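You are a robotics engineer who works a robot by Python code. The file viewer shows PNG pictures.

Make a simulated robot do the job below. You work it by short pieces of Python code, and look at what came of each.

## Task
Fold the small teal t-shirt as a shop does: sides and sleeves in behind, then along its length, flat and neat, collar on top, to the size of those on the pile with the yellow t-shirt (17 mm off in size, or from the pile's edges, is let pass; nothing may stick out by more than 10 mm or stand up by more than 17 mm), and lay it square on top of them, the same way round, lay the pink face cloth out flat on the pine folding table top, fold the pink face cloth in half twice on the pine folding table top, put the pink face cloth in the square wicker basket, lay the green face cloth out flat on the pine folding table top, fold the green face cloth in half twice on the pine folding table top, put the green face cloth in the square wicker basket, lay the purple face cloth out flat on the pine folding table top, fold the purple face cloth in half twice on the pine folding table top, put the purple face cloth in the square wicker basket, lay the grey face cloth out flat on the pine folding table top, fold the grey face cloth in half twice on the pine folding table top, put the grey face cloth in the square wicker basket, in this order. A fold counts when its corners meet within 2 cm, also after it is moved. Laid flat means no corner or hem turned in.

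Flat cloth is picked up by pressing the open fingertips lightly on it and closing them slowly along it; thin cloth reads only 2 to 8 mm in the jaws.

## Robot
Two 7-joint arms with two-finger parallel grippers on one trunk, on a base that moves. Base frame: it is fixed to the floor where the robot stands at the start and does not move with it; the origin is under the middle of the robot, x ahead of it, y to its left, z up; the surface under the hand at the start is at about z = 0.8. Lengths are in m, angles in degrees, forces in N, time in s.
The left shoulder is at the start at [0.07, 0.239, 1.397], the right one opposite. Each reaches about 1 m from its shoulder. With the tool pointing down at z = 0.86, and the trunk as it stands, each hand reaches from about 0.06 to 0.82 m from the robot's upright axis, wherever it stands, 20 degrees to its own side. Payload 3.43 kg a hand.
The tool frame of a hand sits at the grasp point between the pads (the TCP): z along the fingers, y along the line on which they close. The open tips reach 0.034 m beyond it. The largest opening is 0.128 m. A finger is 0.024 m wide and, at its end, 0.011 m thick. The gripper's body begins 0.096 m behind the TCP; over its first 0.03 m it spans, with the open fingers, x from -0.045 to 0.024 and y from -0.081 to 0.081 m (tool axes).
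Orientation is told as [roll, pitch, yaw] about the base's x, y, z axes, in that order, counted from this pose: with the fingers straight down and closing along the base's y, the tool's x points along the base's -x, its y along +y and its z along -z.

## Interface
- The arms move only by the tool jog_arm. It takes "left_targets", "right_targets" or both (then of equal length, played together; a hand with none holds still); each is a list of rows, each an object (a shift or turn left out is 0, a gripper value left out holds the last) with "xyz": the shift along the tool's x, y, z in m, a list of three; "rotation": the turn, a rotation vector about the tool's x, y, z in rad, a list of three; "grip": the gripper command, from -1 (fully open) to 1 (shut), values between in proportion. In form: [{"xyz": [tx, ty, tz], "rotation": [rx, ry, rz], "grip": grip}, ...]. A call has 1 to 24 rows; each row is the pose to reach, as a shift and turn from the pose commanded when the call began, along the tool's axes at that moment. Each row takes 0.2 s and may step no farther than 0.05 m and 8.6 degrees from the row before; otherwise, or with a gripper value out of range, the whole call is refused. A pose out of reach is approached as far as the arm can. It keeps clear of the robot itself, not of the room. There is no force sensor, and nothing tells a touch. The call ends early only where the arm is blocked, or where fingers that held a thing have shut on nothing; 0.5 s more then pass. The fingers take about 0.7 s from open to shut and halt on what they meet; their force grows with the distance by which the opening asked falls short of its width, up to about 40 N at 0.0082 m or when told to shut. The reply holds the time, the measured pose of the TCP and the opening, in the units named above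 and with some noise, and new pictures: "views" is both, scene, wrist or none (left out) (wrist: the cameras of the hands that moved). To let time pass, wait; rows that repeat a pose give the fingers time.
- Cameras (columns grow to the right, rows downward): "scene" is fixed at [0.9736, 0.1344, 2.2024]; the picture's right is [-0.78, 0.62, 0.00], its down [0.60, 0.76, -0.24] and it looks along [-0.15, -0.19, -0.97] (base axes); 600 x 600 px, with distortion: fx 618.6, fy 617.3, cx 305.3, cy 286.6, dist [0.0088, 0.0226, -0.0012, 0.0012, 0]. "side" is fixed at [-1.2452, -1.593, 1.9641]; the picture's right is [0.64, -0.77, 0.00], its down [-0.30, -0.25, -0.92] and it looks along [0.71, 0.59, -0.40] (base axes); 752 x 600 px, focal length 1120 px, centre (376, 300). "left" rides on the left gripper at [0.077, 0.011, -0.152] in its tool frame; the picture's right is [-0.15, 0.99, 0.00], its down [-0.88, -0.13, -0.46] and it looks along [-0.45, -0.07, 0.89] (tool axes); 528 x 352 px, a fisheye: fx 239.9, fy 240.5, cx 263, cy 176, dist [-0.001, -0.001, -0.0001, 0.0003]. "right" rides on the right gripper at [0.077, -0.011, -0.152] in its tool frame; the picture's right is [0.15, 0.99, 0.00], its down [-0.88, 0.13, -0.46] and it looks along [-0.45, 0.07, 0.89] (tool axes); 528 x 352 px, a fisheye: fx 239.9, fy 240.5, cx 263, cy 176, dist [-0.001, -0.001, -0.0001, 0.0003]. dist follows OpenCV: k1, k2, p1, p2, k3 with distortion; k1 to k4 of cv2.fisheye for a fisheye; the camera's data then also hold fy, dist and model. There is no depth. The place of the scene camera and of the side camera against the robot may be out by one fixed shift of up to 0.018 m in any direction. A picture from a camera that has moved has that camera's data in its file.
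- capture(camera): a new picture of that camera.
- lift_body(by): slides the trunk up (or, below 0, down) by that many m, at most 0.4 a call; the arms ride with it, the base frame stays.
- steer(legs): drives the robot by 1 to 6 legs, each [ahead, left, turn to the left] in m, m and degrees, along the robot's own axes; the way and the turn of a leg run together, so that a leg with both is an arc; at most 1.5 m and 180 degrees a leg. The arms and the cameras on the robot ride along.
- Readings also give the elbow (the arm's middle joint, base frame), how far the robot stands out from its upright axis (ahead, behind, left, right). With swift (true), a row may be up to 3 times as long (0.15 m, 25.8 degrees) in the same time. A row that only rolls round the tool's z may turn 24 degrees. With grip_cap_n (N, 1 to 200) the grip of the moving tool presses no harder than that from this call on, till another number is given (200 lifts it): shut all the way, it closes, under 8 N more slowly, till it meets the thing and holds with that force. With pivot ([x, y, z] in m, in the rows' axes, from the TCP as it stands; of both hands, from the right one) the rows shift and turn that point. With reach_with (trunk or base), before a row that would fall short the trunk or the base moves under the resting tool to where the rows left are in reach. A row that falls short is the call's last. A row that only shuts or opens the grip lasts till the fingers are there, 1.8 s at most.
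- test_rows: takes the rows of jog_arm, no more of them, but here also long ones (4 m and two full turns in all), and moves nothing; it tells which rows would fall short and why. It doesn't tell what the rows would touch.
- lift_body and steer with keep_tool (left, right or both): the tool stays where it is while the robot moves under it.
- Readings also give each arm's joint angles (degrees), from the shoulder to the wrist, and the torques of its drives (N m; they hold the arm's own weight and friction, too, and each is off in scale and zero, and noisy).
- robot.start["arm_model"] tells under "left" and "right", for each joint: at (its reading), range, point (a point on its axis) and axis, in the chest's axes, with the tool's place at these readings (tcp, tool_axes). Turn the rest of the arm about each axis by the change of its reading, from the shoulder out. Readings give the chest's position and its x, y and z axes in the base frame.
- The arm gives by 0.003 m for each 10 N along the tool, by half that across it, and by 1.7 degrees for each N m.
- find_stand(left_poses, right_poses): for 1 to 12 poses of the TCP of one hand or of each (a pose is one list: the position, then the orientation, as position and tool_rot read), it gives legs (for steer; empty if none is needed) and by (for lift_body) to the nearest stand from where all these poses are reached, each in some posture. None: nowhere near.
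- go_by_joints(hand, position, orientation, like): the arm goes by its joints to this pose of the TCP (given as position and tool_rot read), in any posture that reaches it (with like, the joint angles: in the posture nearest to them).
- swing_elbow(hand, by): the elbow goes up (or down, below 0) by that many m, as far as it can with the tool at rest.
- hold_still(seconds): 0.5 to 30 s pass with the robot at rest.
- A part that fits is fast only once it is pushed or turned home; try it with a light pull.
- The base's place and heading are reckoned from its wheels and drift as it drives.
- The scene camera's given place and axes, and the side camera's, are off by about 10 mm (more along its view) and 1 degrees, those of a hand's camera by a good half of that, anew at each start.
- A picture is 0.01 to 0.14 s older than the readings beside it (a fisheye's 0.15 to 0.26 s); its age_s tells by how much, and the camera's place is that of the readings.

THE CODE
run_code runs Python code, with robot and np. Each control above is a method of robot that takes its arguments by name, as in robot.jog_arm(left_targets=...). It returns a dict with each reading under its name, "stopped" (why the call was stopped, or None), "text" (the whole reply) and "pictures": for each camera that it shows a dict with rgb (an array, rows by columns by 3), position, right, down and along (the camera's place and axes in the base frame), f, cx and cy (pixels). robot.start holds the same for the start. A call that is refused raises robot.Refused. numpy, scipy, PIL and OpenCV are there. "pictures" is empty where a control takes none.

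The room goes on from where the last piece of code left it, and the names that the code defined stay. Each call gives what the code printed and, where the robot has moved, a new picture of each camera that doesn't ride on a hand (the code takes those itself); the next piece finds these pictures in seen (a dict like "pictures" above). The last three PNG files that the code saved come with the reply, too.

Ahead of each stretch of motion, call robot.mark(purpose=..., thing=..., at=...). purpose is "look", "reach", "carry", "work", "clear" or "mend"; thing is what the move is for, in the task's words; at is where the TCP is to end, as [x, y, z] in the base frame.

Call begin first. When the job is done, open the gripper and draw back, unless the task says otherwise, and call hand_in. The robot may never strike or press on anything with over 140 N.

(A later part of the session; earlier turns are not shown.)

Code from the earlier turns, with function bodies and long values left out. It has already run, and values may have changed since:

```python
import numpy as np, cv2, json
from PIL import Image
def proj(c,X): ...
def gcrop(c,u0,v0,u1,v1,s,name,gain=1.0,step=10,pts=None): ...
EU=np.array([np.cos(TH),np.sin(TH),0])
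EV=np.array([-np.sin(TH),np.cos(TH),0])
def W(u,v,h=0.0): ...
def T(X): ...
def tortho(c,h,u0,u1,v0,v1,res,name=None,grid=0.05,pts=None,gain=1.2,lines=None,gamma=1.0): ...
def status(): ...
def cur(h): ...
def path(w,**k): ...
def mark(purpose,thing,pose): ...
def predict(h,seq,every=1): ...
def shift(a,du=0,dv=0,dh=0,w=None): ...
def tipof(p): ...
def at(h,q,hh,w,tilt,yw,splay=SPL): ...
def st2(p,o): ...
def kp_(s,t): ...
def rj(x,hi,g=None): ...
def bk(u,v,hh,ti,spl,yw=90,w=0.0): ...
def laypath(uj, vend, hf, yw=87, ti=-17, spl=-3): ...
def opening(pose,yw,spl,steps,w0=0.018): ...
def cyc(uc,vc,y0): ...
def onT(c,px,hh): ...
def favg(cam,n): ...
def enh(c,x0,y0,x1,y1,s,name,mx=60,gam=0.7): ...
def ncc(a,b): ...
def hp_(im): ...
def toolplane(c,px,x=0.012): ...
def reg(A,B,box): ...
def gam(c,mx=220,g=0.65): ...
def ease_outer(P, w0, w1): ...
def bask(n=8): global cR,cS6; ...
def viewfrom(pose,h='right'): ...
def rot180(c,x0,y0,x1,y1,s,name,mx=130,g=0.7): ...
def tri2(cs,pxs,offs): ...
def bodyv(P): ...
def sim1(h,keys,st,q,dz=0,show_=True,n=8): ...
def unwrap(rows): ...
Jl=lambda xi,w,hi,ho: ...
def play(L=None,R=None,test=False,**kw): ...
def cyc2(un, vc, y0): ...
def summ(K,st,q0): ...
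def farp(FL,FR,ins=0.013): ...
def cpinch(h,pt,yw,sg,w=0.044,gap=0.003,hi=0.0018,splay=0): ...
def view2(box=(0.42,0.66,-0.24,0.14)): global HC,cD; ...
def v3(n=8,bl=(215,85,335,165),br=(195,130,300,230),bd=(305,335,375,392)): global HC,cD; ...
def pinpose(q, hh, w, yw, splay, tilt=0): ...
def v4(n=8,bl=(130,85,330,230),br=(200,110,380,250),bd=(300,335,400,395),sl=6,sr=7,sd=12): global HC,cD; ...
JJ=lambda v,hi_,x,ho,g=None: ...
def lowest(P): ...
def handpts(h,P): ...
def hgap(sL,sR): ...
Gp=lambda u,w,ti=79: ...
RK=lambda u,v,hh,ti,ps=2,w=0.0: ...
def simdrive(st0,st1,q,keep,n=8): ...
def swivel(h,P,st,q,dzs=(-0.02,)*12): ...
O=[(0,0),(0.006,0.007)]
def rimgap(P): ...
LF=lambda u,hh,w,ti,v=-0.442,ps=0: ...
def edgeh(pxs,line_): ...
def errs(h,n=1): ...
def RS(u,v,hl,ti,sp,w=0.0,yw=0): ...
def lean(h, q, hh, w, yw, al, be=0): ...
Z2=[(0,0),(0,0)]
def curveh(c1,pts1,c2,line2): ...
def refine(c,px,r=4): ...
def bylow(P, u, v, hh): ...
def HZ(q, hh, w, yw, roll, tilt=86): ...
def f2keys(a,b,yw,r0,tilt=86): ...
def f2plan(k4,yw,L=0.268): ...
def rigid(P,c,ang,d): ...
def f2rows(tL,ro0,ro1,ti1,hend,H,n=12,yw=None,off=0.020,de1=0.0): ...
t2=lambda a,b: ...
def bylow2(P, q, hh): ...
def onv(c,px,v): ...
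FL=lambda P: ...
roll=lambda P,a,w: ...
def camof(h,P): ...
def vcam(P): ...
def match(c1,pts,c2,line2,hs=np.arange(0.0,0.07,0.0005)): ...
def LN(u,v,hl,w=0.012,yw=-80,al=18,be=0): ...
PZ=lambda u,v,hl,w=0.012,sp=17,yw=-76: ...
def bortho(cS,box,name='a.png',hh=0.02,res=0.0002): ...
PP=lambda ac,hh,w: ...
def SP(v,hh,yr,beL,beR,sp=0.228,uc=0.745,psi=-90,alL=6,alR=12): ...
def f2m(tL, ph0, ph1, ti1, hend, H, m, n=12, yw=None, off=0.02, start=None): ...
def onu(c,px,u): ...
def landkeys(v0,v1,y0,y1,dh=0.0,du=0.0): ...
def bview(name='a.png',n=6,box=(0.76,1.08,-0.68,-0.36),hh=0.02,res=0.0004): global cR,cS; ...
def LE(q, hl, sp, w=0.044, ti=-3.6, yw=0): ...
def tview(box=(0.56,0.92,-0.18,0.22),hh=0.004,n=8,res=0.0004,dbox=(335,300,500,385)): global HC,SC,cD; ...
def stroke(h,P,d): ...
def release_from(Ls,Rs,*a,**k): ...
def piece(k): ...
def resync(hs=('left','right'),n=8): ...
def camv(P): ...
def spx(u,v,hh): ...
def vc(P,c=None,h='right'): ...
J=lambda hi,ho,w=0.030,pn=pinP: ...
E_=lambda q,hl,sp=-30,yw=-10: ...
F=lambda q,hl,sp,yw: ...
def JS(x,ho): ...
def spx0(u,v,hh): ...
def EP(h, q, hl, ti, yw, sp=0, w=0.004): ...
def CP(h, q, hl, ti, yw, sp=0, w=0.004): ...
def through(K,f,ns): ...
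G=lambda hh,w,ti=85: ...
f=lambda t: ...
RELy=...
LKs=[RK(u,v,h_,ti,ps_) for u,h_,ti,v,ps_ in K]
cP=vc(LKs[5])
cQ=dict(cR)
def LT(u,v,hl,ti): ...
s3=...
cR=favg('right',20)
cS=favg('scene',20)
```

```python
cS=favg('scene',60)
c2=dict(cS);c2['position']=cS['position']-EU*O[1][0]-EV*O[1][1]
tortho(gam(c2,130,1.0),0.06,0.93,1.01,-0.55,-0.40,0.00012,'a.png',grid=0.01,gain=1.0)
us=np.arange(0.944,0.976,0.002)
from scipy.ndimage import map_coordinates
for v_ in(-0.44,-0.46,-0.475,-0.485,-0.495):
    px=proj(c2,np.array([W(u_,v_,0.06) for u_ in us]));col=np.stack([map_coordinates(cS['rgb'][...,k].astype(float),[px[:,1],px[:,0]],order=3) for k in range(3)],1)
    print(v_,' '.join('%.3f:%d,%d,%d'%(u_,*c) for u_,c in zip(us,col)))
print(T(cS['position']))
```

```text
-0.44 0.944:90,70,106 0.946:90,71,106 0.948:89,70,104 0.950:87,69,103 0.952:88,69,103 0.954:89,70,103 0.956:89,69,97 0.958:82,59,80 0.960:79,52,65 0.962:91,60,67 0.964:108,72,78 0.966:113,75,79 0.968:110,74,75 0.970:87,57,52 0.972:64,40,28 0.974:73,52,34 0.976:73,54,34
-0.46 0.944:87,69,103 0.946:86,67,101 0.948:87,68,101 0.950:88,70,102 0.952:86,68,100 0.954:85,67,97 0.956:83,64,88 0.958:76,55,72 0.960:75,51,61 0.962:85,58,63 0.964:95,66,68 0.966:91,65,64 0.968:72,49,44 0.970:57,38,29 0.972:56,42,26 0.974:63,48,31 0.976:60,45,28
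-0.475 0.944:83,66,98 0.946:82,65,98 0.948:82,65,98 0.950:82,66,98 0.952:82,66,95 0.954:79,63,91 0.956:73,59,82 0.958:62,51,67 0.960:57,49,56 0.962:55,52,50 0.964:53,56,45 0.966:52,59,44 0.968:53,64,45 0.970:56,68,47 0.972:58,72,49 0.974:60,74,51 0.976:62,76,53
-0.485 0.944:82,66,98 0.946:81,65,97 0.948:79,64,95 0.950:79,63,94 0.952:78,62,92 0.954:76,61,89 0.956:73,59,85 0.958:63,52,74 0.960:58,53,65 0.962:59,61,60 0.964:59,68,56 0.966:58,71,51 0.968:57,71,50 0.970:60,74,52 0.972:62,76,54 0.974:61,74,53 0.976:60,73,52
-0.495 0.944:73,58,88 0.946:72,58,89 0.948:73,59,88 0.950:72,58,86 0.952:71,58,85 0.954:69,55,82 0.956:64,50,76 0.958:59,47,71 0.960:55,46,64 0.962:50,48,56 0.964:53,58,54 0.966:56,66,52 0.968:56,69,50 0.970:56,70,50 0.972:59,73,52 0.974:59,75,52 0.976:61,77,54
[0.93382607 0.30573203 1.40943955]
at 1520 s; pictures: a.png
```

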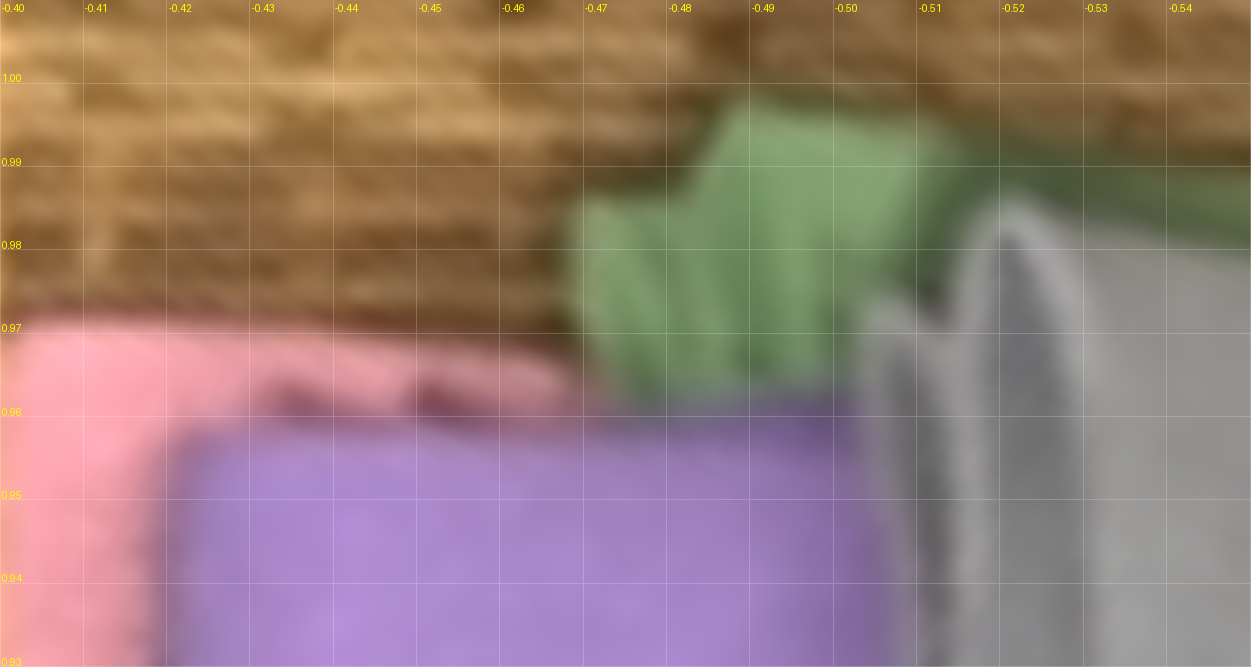

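```python
vb=-0.533
s3=[RK(0.891,-0.531,0.081,45,0),RK(0.889,-0.532,0.090,45,0),RK(0.885,vb,0.092,45,0),RK(0.882,vb,0.088,45,0)]
mark('carry','grey face cloth',s3[-1]);r=play(None,s3,grip_cap_n=25);status();bview(box=(0.78,1.02,-0.68,-0.40),res=0.0003,hh=0.065,n=16)
cR=favg('right',12);gcrop(gam(cR,100,0.7),260,110,370,220,9,'b.png',1.0,5)
```

```text
left tcp [0.7434 0.1898 0.1321] err [ 0.5 -1.2 -0.1] ori [-70.4   9.1 -13.6] w 0.0458 elbow [0.58 0.46 0.44] q [63, 42, -94, 114, 46, -85, 8]
right tcp [ 0.858  -0.5334  0.1115] err [ 0.  -0.4 -0.5] ori [ 89.8   0.2 -44.9] w 0.0101 elbow [ 0.35 -0.51  0.24] q [6, 32, 4, 94, 33, -56, -91]
t 1521.0 stopped None chest z 1.3963
at 1521 s; pictures: scene, side, a.png, h.png, b.png
```

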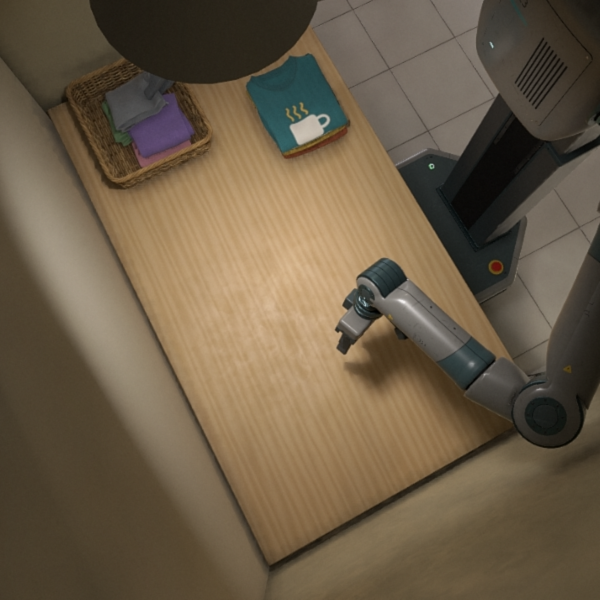

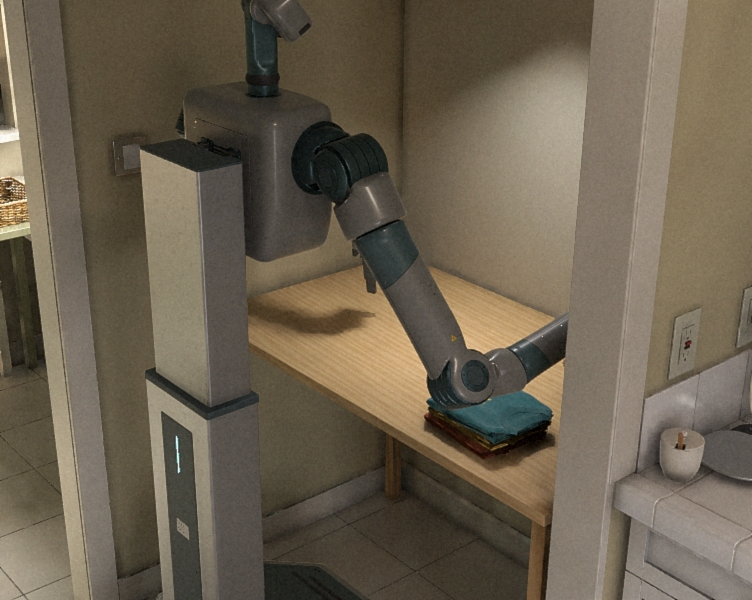

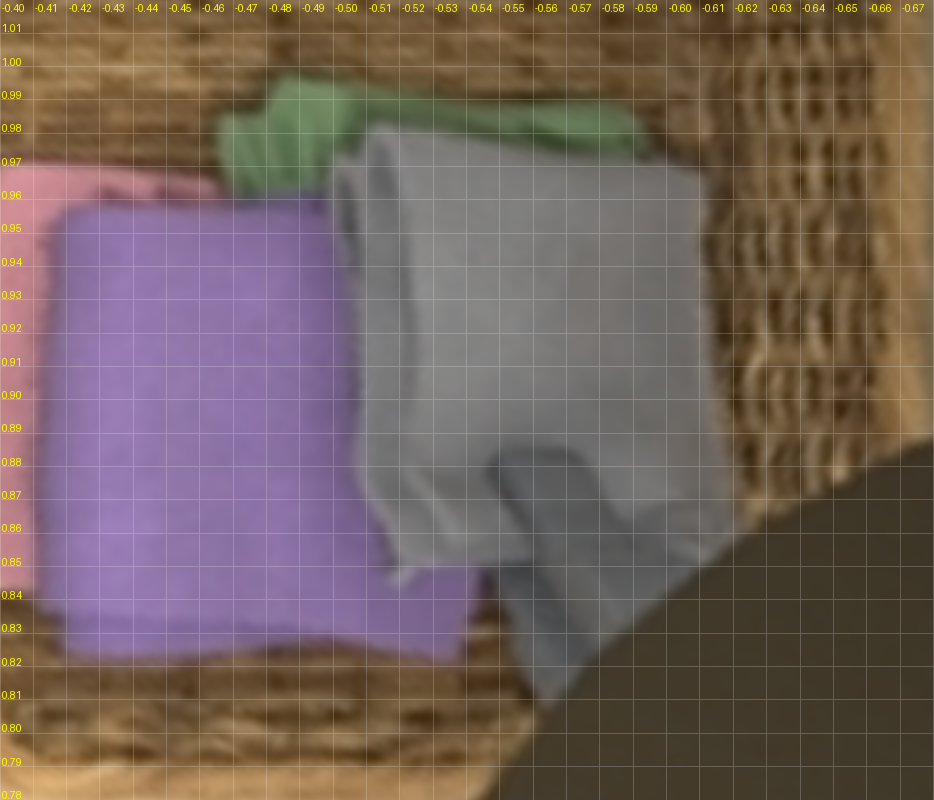

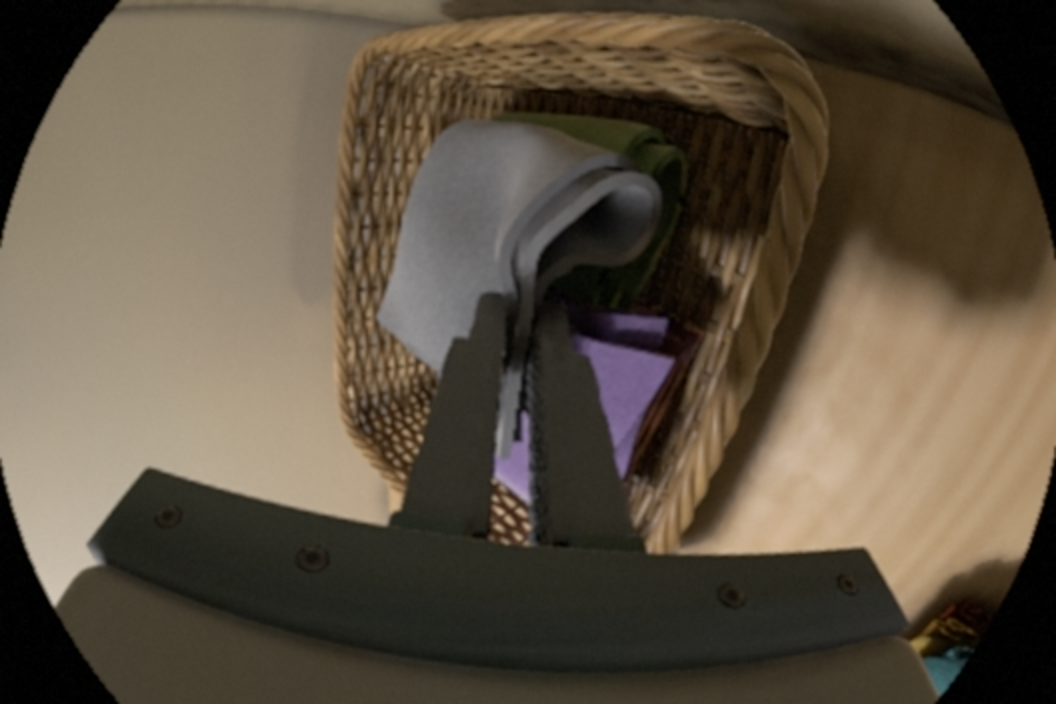

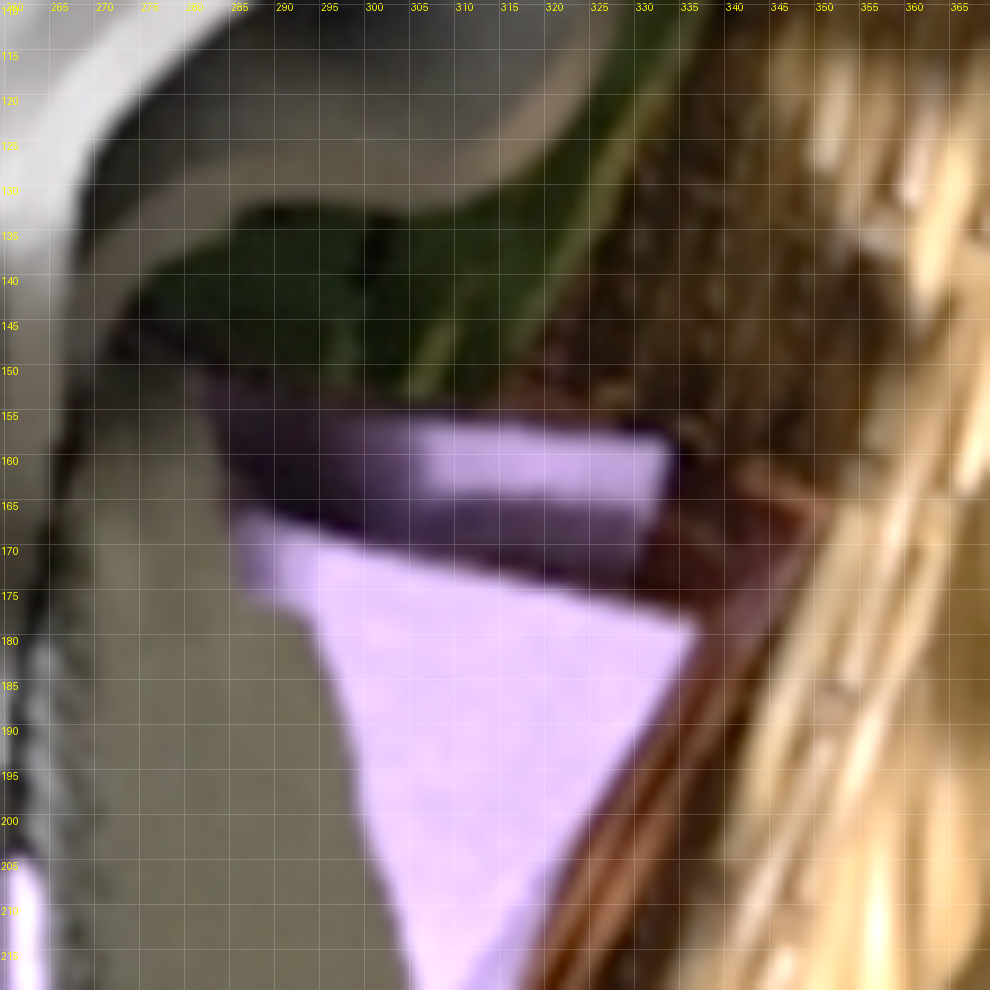

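```python
import inspect
print(status())
print(RELy if 'RELy' in globals() else None, vb)
```

```text
left tcp [0.7434 0.1898 0.1321] err [ 0.5 -1.2 -0.1] ori [-70.4   9.1 -13.6] w 0.0458 elbow [0.58 0.46 0.44] q [63, 42, -94, 114, 46, -85, 8]
right tcp [ 0.858  -0.5334  0.1115] err [ 0.  -0.4 -0.5] ori [ 89.8   0.2 -44.9] w 0.0101 elbow [ 0.35 -0.51  0.24] q [6, 32, 4, 94, 33, -56, -91]
t 1521.0 stopped None chest z 1.3963
None
[(0.8525, 0.081, 0.017, 44), (0.848, 0.079, 0.026, 41), (0.841, 0.077, 0.035, 35), (0.832, 0.077, 0.044, 27), (0.823, 0.079, 0.052, 19), (0.816, 0.082, 0.058, 11), (0.813, 0.087, 0.062, 5)] -0.533
at 1521 s; pictures: none, as the robot has not moved
```

```python
P0=cur('right'); print('cur lowest',lowest(P0).round(4), P0[2], 'tip',T(P0[0]+P0[1]@np.array([0,0,0.034])).round(4))
for r in RELy:
    P=LF(r[0]+0.025,r[1]+0.0035,r[2],r[3],vb); print(r,lowest(P).round(4),'tipc',T(P[0]+P[1]@np.array([0,0,0.034])).round(4),rimgap(P))
bview(box=(0.78,1.02,-0.68,-0.40),res=0.0003,hh=0.075)
```

```text
cur lowest [ 0.8742 -0.521   0.0802] 0.0 tip [ 0.882 -0.533  0.088]
(0.8525, 0.081, 0.017, 44) [ 0.8696 -0.521   0.0769] tipc [ 0.8836 -0.533   0.0904] (0.052, 0.127)
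(0.848, 0.079, 0.026, 41) [ 0.8647 -0.521   0.0753] tipc [ 0.8828 -0.533   0.091 ] (0.05, 0.129)
(0.841, 0.077, 0.035, 35) [ 0.857  -0.521   0.0742] tipc [ 0.8803 -0.533   0.0905] (0.05, 0.133)
(0.832, 0.077, 0.044, 27) [ 0.8472 -0.521   0.0755] tipc [ 0.8766 -0.533   0.0905] (0.048, 0.133)
(0.823, 0.079, 0.052, 19) [ 0.8376 -0.521   0.0789] tipc [ 0.8726 -0.533   0.091 ] (0.044, 0.133)
(0.816, 0.082, 0.058, 11) [ 0.8302 -0.521   0.0834] tipc [ 0.8695 -0.533   0.091 ] (0.041, 0.133)
(0.813, 0.087, 0.062, 5) [ 0.827  -0.521   0.0895] tipc [ 0.8689 -0.533   0.0932] (0.039, 0.133)
at 1521 s; pictures: a.png, h.png
```

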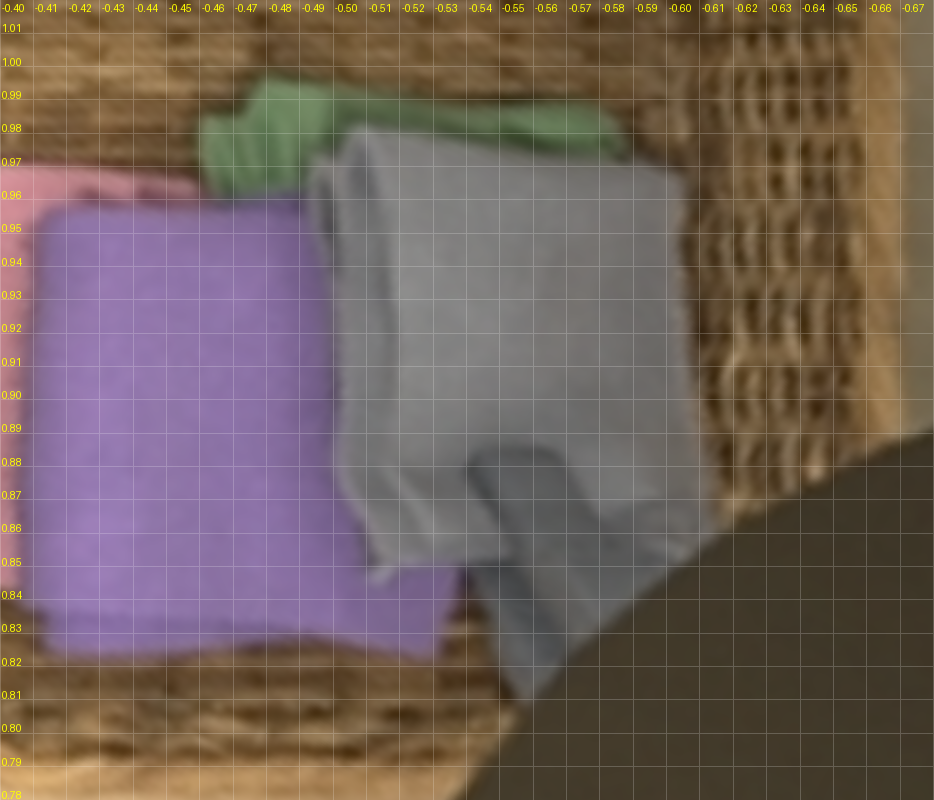

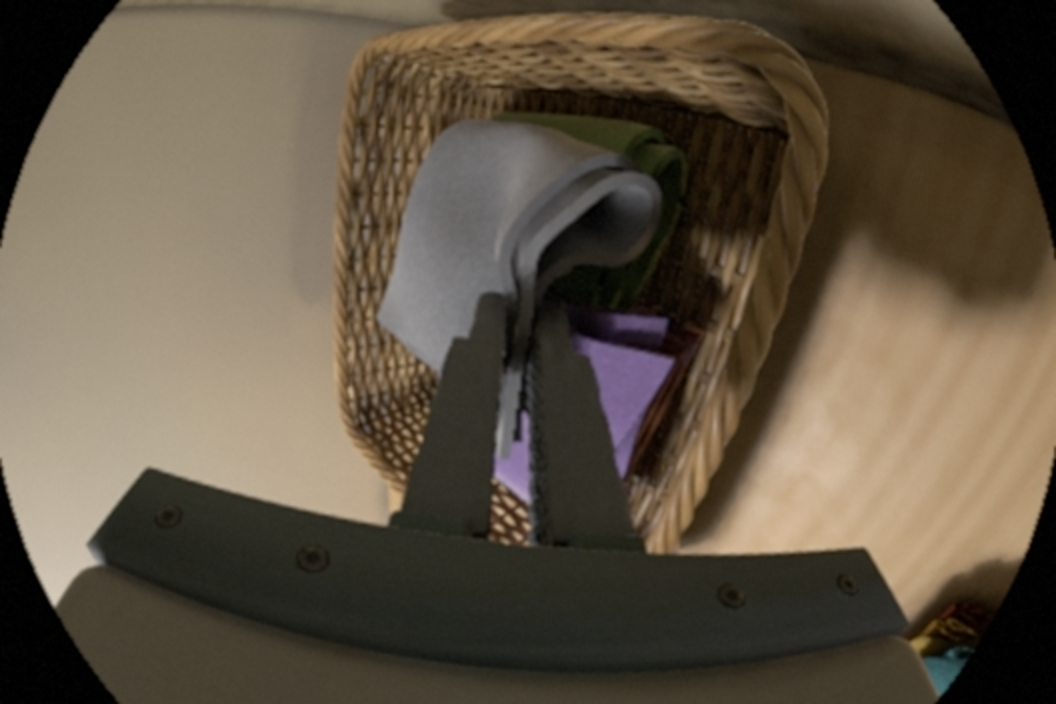

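```python
dh=[0.0035,0.0045,0.005,0.0045,0.0035,0.003,0.003]
seq=[LF(r[0]+0.025,r[1]+d,r[2],r[3],vb) for r,d in zip(RELy,dh)]+[LF(0.838,0.108,0.062,4,vb),LF(0.84,0.135,0.06,6,vb)]
print([lowest(P).round(3).tolist() for P in seq])
predict('right',seq)
mark('clear','grey face cloth',seq[-1])
r=play(R=seq); status()
bview(box=(0.78,1.02,-0.68,-0.40),res=0.0003,hh=0.075)
```

```text
[[0.87, -0.521, 0.077], [0.865, -0.521, 0.076], [0.857, -0.521, 0.076], [0.847, -0.521, 0.077], [0.838, -0.521, 0.079], [0.83, -0.521, 0.083], [0.827, -0.521, 0.089], [0.827, -0.521, 0.107], [0.829, -0.521, 0.134]]
right elbow v range -0.52 -0.51 h min 0.24 end [ 0.51 -0.52  0.33] q [35, 35, -11, 76, 37, -102, -89] res 0.0002
left tcp [0.7437 0.1899 0.1318] err [ 0.8 -1.2 -0.4] ori [-70.4   9.1 -13.6] w 0.0458 elbow [0.57 0.46 0.44] q [63, 42, -94, 114, 46, -85, 9]
right tcp [ 0.8664 -0.5334  0.1711] err [ 0.1 -0.4 -0.8] ori [90.  -0.  -5.8] w 0.0592 elbow [ 0.51 -0.52  0.33] q [35, 36, -11, 78, 37, -102, -88]
t 1523.4 stopped None chest z 1.3968
at 1523 s; pictures: scene, side, a.png, h.png
```

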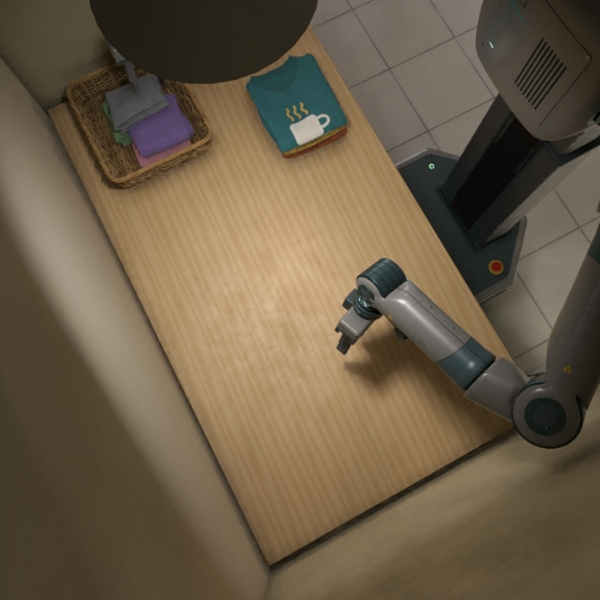

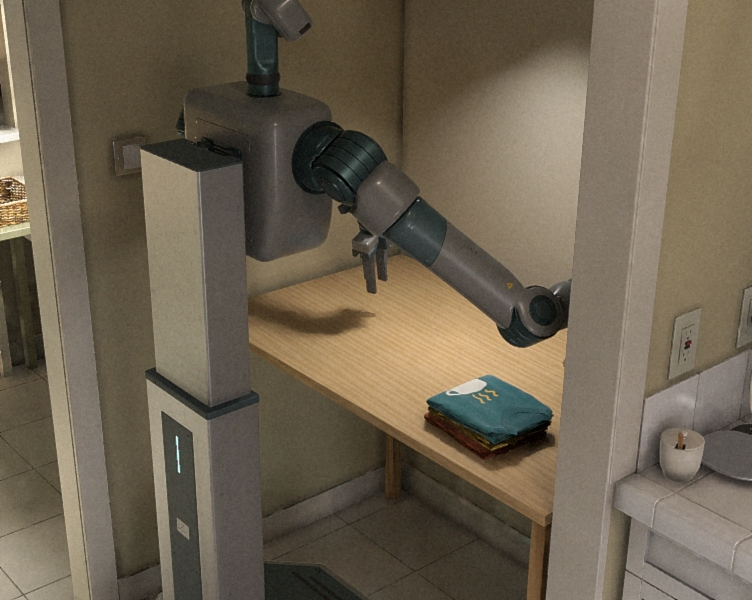

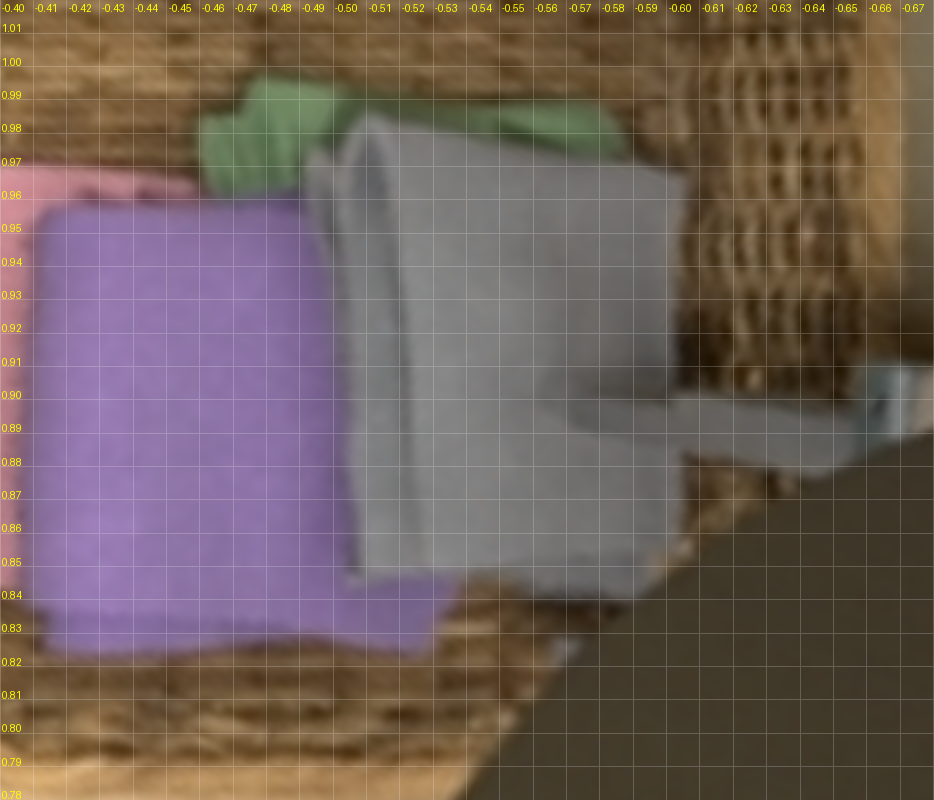

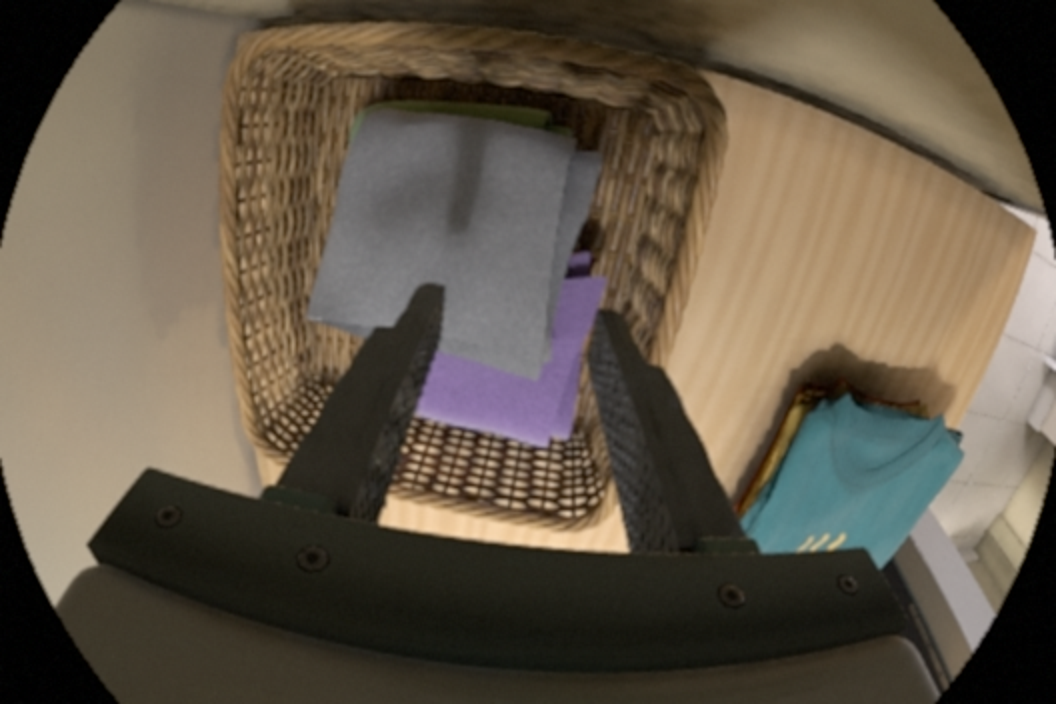

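```python
cS=favg('scene',16);cR=favg('right',12)
print(O,Z2)
gcrop(gam(cR,170,0.9),230,120,320,210,11,'a.png',step=10)
gcrop(gam(cR,170,0.9),140,40,320,200,6,'c.png',step=10)
gcrop(gam(cS,150,0.9),100,65,185,145,12,'b.png',step=10)
```

```text
[(0, 0), (0.006, 0.007)] [(0, 0), (0, 0)]
at 1523 s; pictures: a.png, c.png, b.png
```

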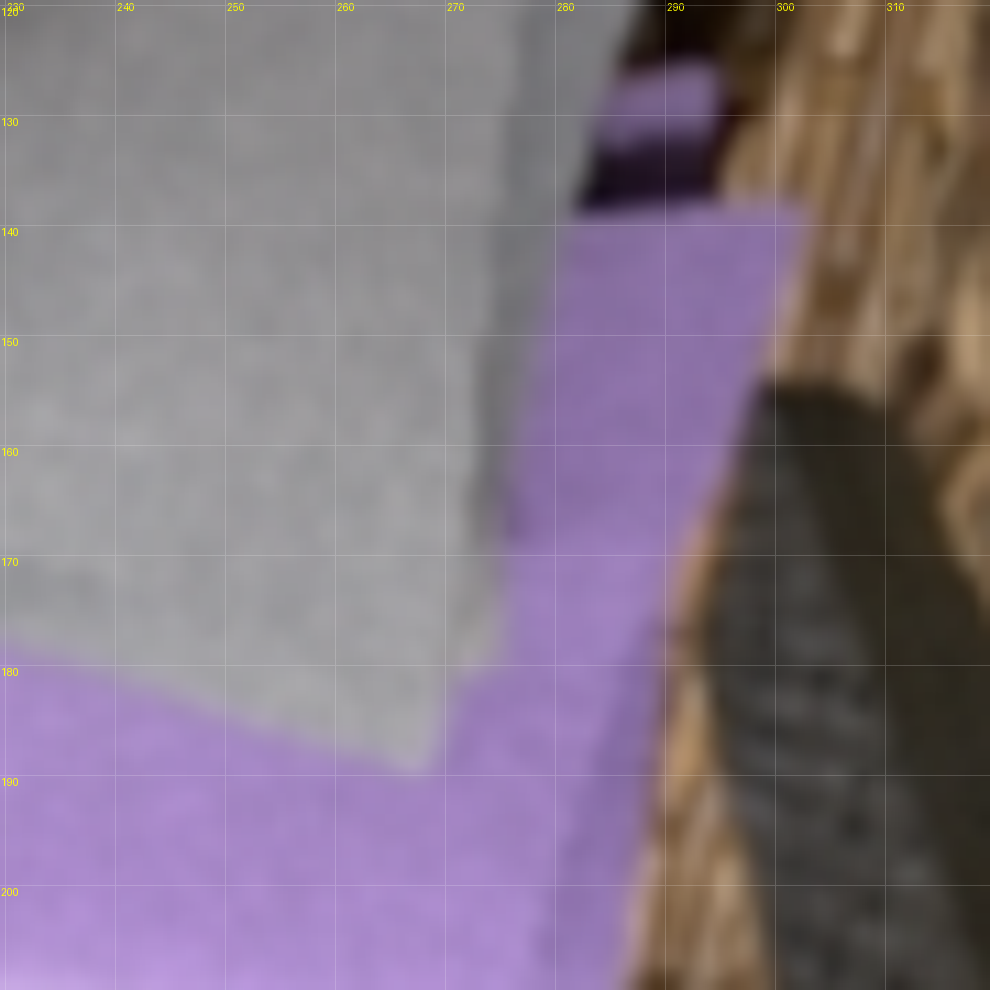

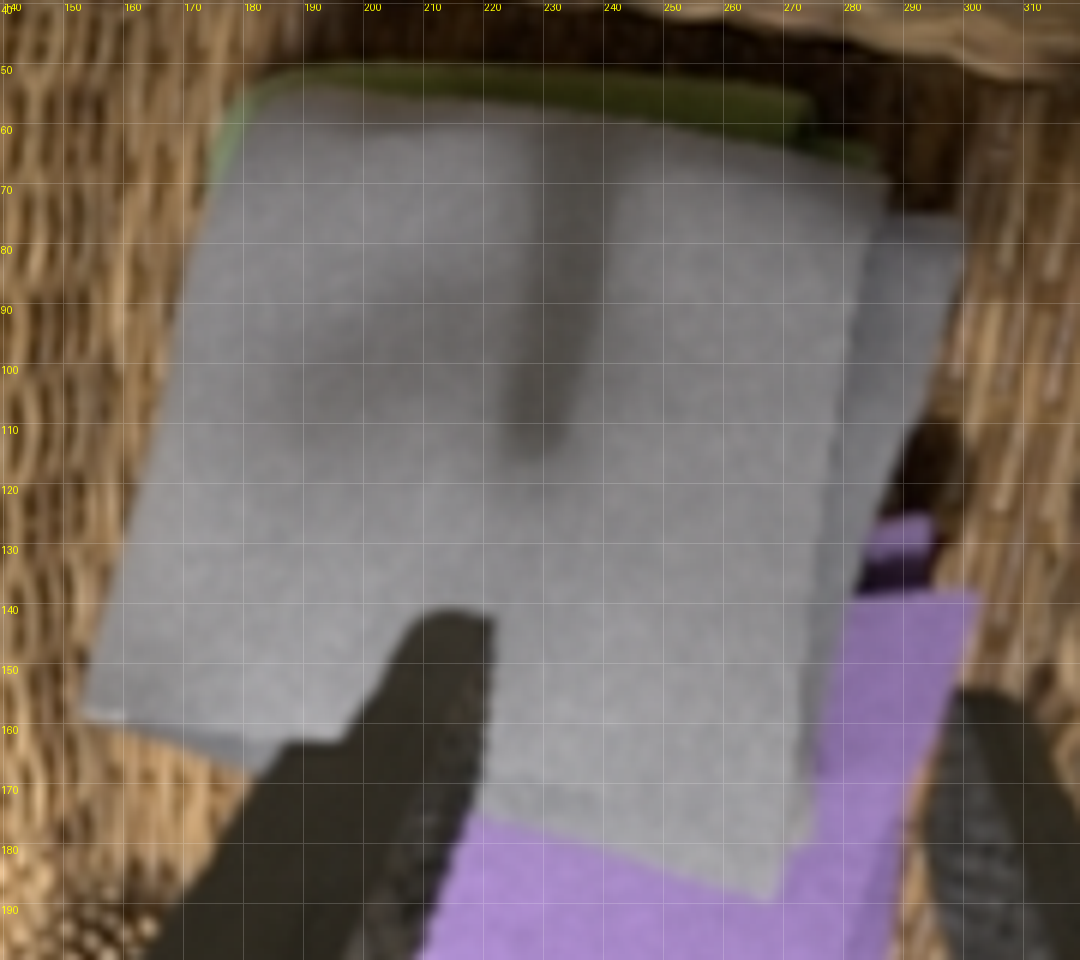

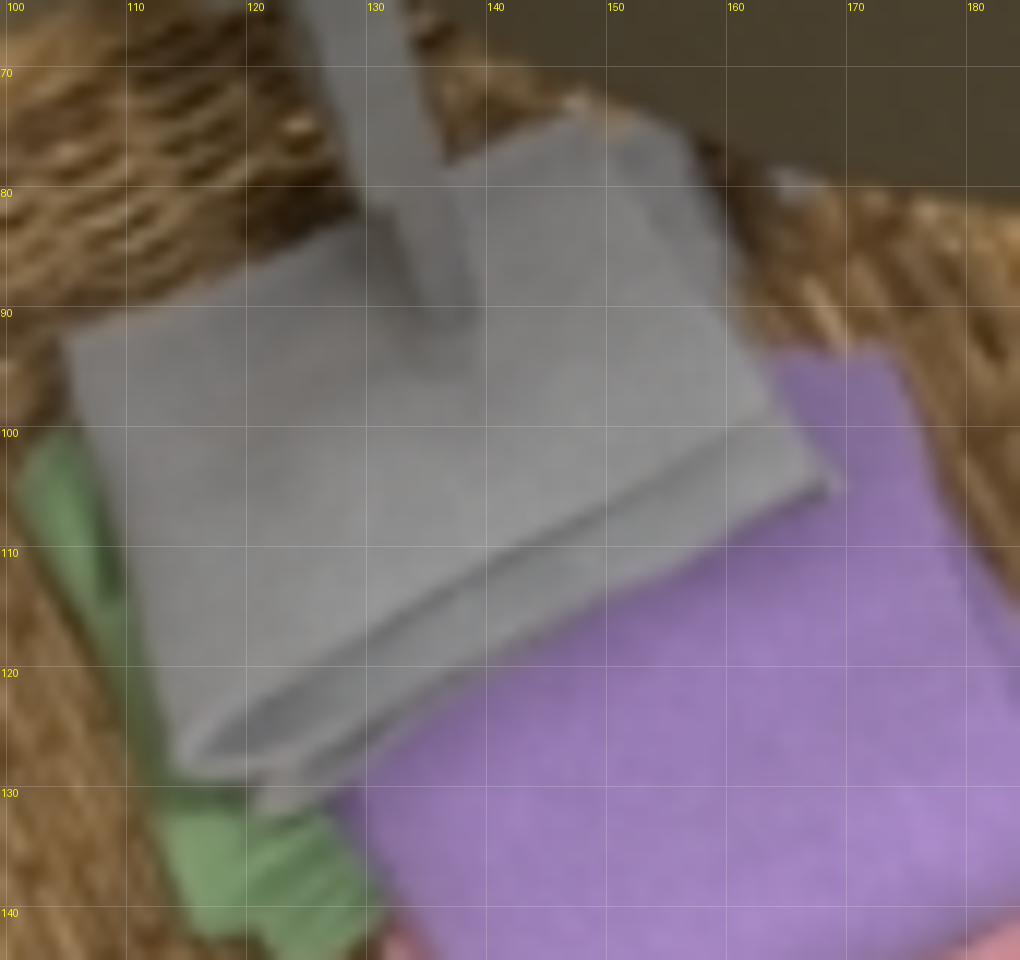

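```python
from scipy.ndimage import gaussian_filter
def stretch(c,box,s,name,sig=0.6,lo=None,hi=None,pts=None):
    u0,v0,u1,v1=box;g=gaussian_filter(c['f32'][...,1],sig);sub=g[v0:v1,u0:u1]
    lo=lo if lo is not None else np.percentile(sub,20);hi=hi if hi is not None else np.percentile(sub,99.5)
    d=dict(c);d['rgb']=np.repeat(np.clip((g-lo)/(hi-lo)*255,0,255)[...,None],3,2).astype(np.uint8);gcrop(d,u0,v0,u1,v1,s,name,step=10,pts=pts);print(lo,hi)
cS=favg('scene',30);cR=favg('right',30)
stretch(cR,(215,145,290,200),13,'a.png')
stretch(cS,(140,80,180,120),22,'b.png',sig=0.3)
```

```text
76.89605266429001 104.96221643451655
53.281870973826784 81.99908165532216
at 1523 s; pictures: a.png, b.png
```

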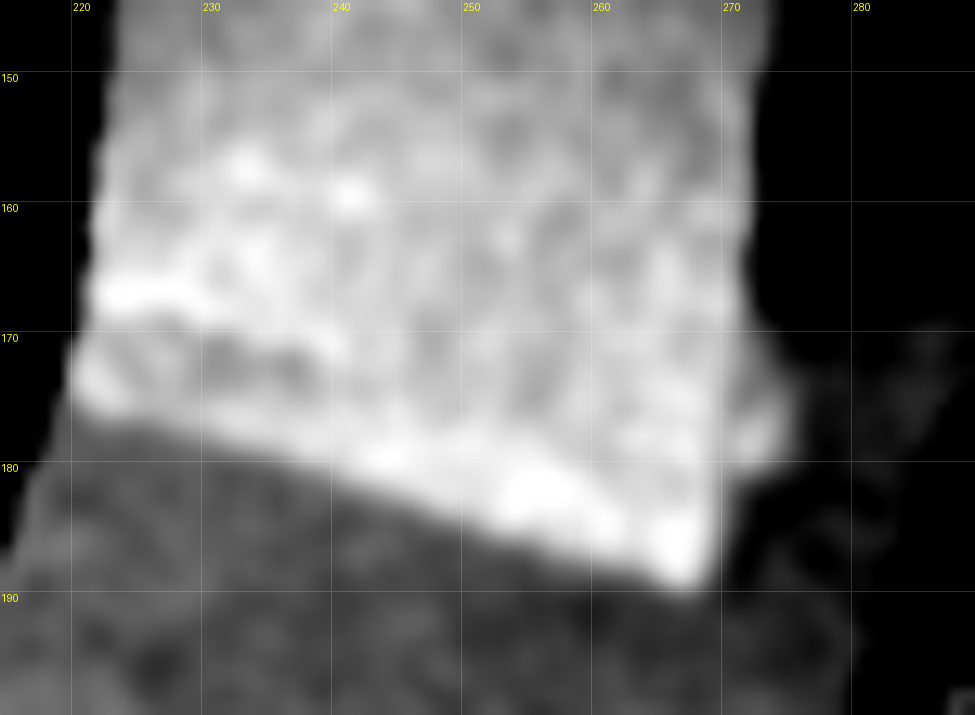

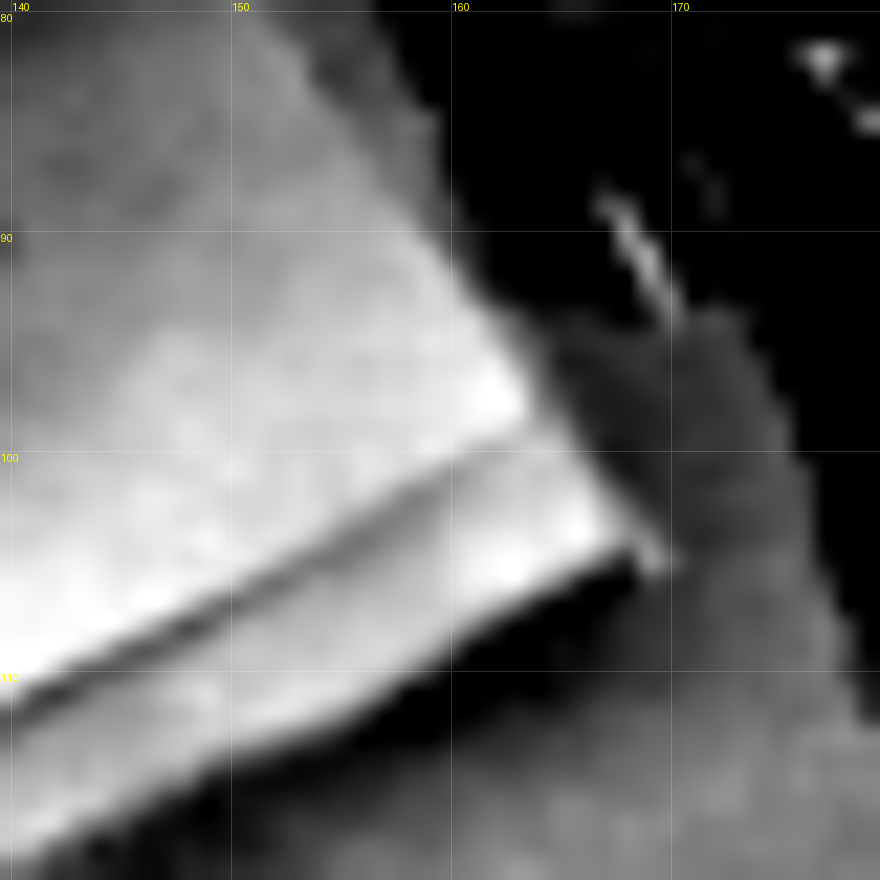

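```python
tri=lambda a,b:tri2([cR,cS],[np.array([a],float),np.array([b],float)],O)
for nm,a,b in [('k3',(268.3,190),(167.8,103.8)),('k12',(275,179.5),(169.8,105.2)),('k4',(270.5,173),(163.8,98.3)),('k4b',(268.3,190),(163.8,98.3)),('k4c',(270,178),(163.8,98.3)),('far top',(153,159),(114,128)),('purple k4',(303,138.5),(173.5,93.5))]:
    try: print(nm,tri(a,b))
    except Exception as e: print(nm,e)
cS2=dict(cS);cS2['position']=cS['position']-EU*O[1][0]-EV*O[1][1]
print('k4 scene ray')
for hh in np.arange(0.07,0.101,0.005):
    X=onT(cS2,np.array([[163.8,98.3]]),hh);print(hh.round(3),X.round(4),proj(cR,W(*X)[None])[0].round(1))
print('k3 scene ray')
for hh in np.arange(0.07,0.101,0.005):
    X=onT(cS2,np.array([[167.8,103.8]]),hh);print(hh.round(3),X.round(4),proj(cR,W(*X)[None])[0].round(1))
print('k12 scene ray')
for hh in np.arange(0.06,0.091,0.005):
    X=onT(cS2,np.array([[169.8,105.2]]),hh);print(hh.round(3),X.round(4),proj(cR,W(*X)[None])[0].round(1))
print(T(cR['position']))
```

```text
k3 (array([ 0.8527, -0.4921,  0.1047]), [0.0034, 0.0034])
k12 (array([ 0.8483, -0.4966,  0.0882]), [0.0026, 0.0026])
k4 (array([ 0.8542, -0.5101,  0.103 ]), [0.0029, 0.0029])
k4b (array([ 0.8543, -0.5002,  0.1188]), [0.002, 0.002])
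k4c (array([ 0.8542, -0.5071,  0.1077]), [0.0025, 0.0025])
far top (array([ 0.9849, -0.4985,  0.0975]), [0.0006, 0.0006])
purple k4 (array([ 0.8257, -0.5375,  0.0591]), [0.0029, 0.0029])
k4 scene ray
0.07 [ 0.8494 -0.5304  0.07  ] [282.9 144. ]
0.075 [ 0.8497 -0.5273  0.075 ] [282.  148.2]
0.08 [ 0.85   -0.5242  0.08  ] [281.1 152.6]
0.085 [ 0.8503 -0.5212  0.085 ] [280.1 157.1]
0.09 [ 0.8506 -0.5181  0.09  ] [279.1 161.7]
0.095 [ 0.8509 -0.515   0.095 ] [278.  166.4]
0.1 [ 0.8512 -0.5119  0.1   ] [276.9 171.3]
k3 scene ray
0.07 [ 0.8472 -0.513   0.07  ] [281.9 159.3]
0.075 [ 0.8475 -0.51    0.075 ] [281.  163.6]
0.08 [ 0.8478 -0.507   0.08  ] [280.1 168. ]
0.085 [ 0.8481 -0.5039  0.085 ] [279.1 172.5]
0.09 [ 0.8484 -0.5009  0.09  ] [278.1 177.2]
0.095 [ 0.8487 -0.4979  0.095 ] [277.1 181.9]
0.1 [ 0.849  -0.4949  0.1   ] [276.  186.8]
k12 scene ray
0.06 [ 0.844  -0.5136  0.06  ] [285.1 156.1]
0.065 [ 0.8443 -0.5106  0.065 ] [284.2 160.2]
0.07 [ 0.8446 -0.5075  0.07  ] [283.3 164.3]
0.075 [ 0.8449 -0.5045  0.075 ] [282.4 168.6]
0.08 [ 0.8452 -0.5015  0.08  ] [281.5 173. ]
0.085 [ 0.8455 -0.4985  0.085 ] [280.5 177.6]
0.09 [ 0.8458 -0.4955  0.09  ] [279.6 182.2]
[ 0.86024422 -0.61056623  0.31149044]
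at 1523 s; pictures: none, as the robot has not moved
```

```python
cL=favg('left',20)
print(T(cL['position']), proj(cL,W(0.85,-0.5,0.09)[None]))
Image.fromarray(gam(cL,200,0.8)['rgb']).resize((1056,704),Image.BICUBIC).save('a.png')
stretch(cR,(140,40,320,200),6,'b.png',lo=55,hi=105)
```

```text
[0.6926077  0.24135918 0.28026388] [[248.05183733 406.23107835]]
55 105
at 1523 s; pictures: a.png, b.png
```

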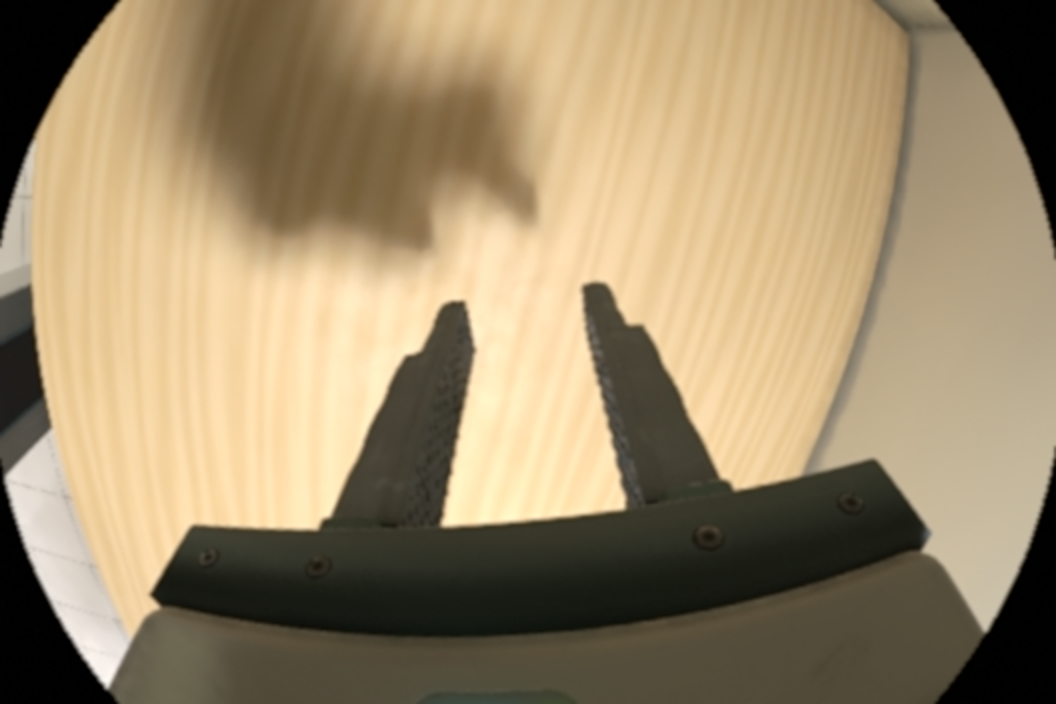

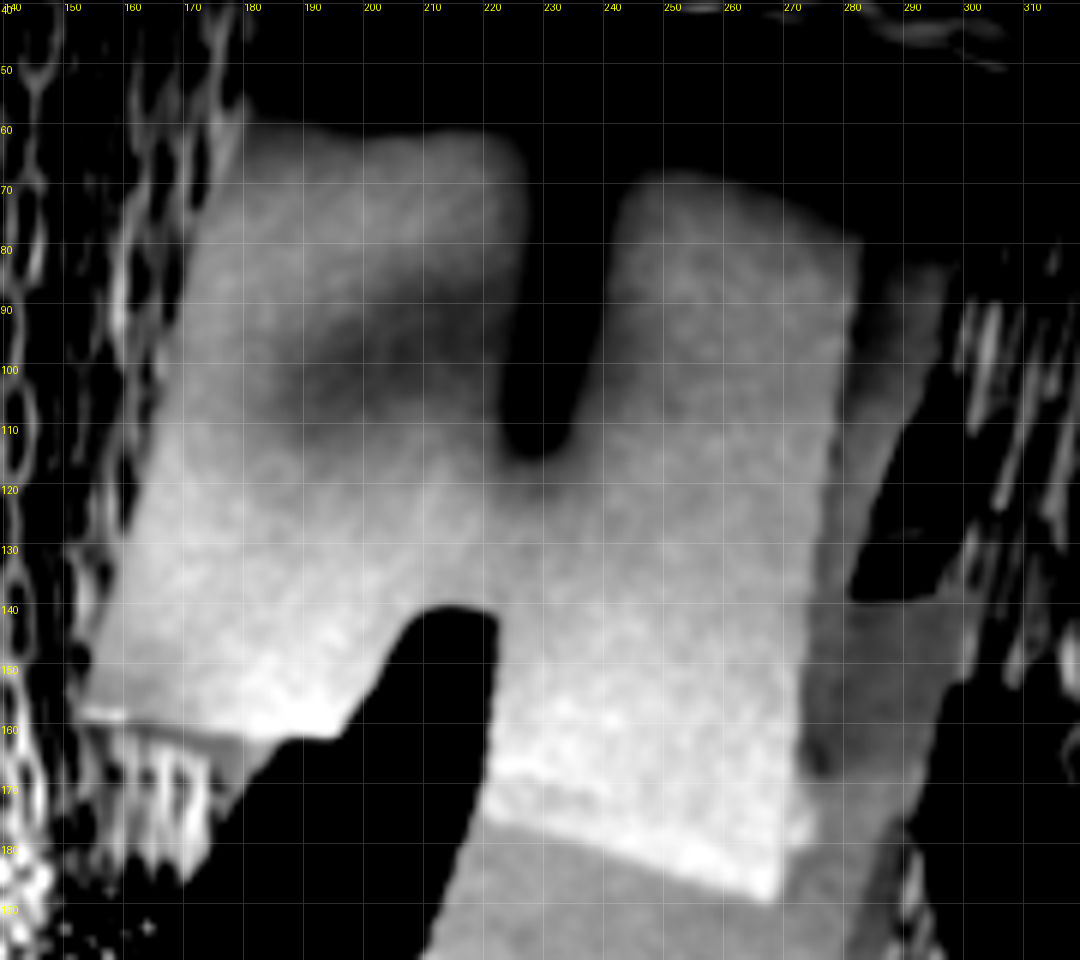

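```python
Pv=at('right',(0.765,-0.455),0.145,0.05,62,0,0)
seq=path([cur('right'),at('right',(0.82,-0.49),0.155,0.055,30,0,0),Pv])
print(len(seq));predict('right',seq)
print([rimgap(P) for P in seq]);print([lowest(P).round(3).tolist() for P in seq])
hp=np.array([T(x) for x in handpts('right',Pv)]);print(hp.min(0).round(3),hp.max(0).round(3))
c=vc(Pv);print(T(c['position']).round(3),proj(c,W(0.85,-0.5,0.095)[None]),proj(c,W(0.85,-0.61,0.06)[None]),proj(c,W(0.825,-0.54,0.06)[None]))
play(R=seq,test=True);
```

```text
9
right elbow v range -0.54 -0.47 h min 0.22 end [ 0.19 -0.47  0.22] q [-18, 24, 11, 120, 21, -42, -84] res 0.0001
[(0.058, 0.136), (0.05, 0.124), (0.045, 0.113), (0.04, 0.103), (0.036, 0.093), (0.032, 0.088), (0.031, 0.106), (0.033, 0.1), (0.034, 0.098)]
[[0.823, -0.515, 0.134], [0.81, -0.502, 0.133], [0.798, -0.49, 0.133], [0.788, -0.48, 0.131], [0.778, -0.471, 0.128], [0.769, -0.462, 0.123], [0.761, -0.454, 0.119], [0.752, -0.447, 0.115], [0.748, -0.443, 0.113]]
[ 0.495 -0.55   0.111] [ 0.783 -0.41   0.314]
[ 0.616 -0.533  0.234] [[267.79143513  92.09917129]] [[309.0481129    7.15856033]] [[312.49490275  64.80086313]]
test 9 rows: every row is in reach
at 1523 s; pictures: scene, side
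```

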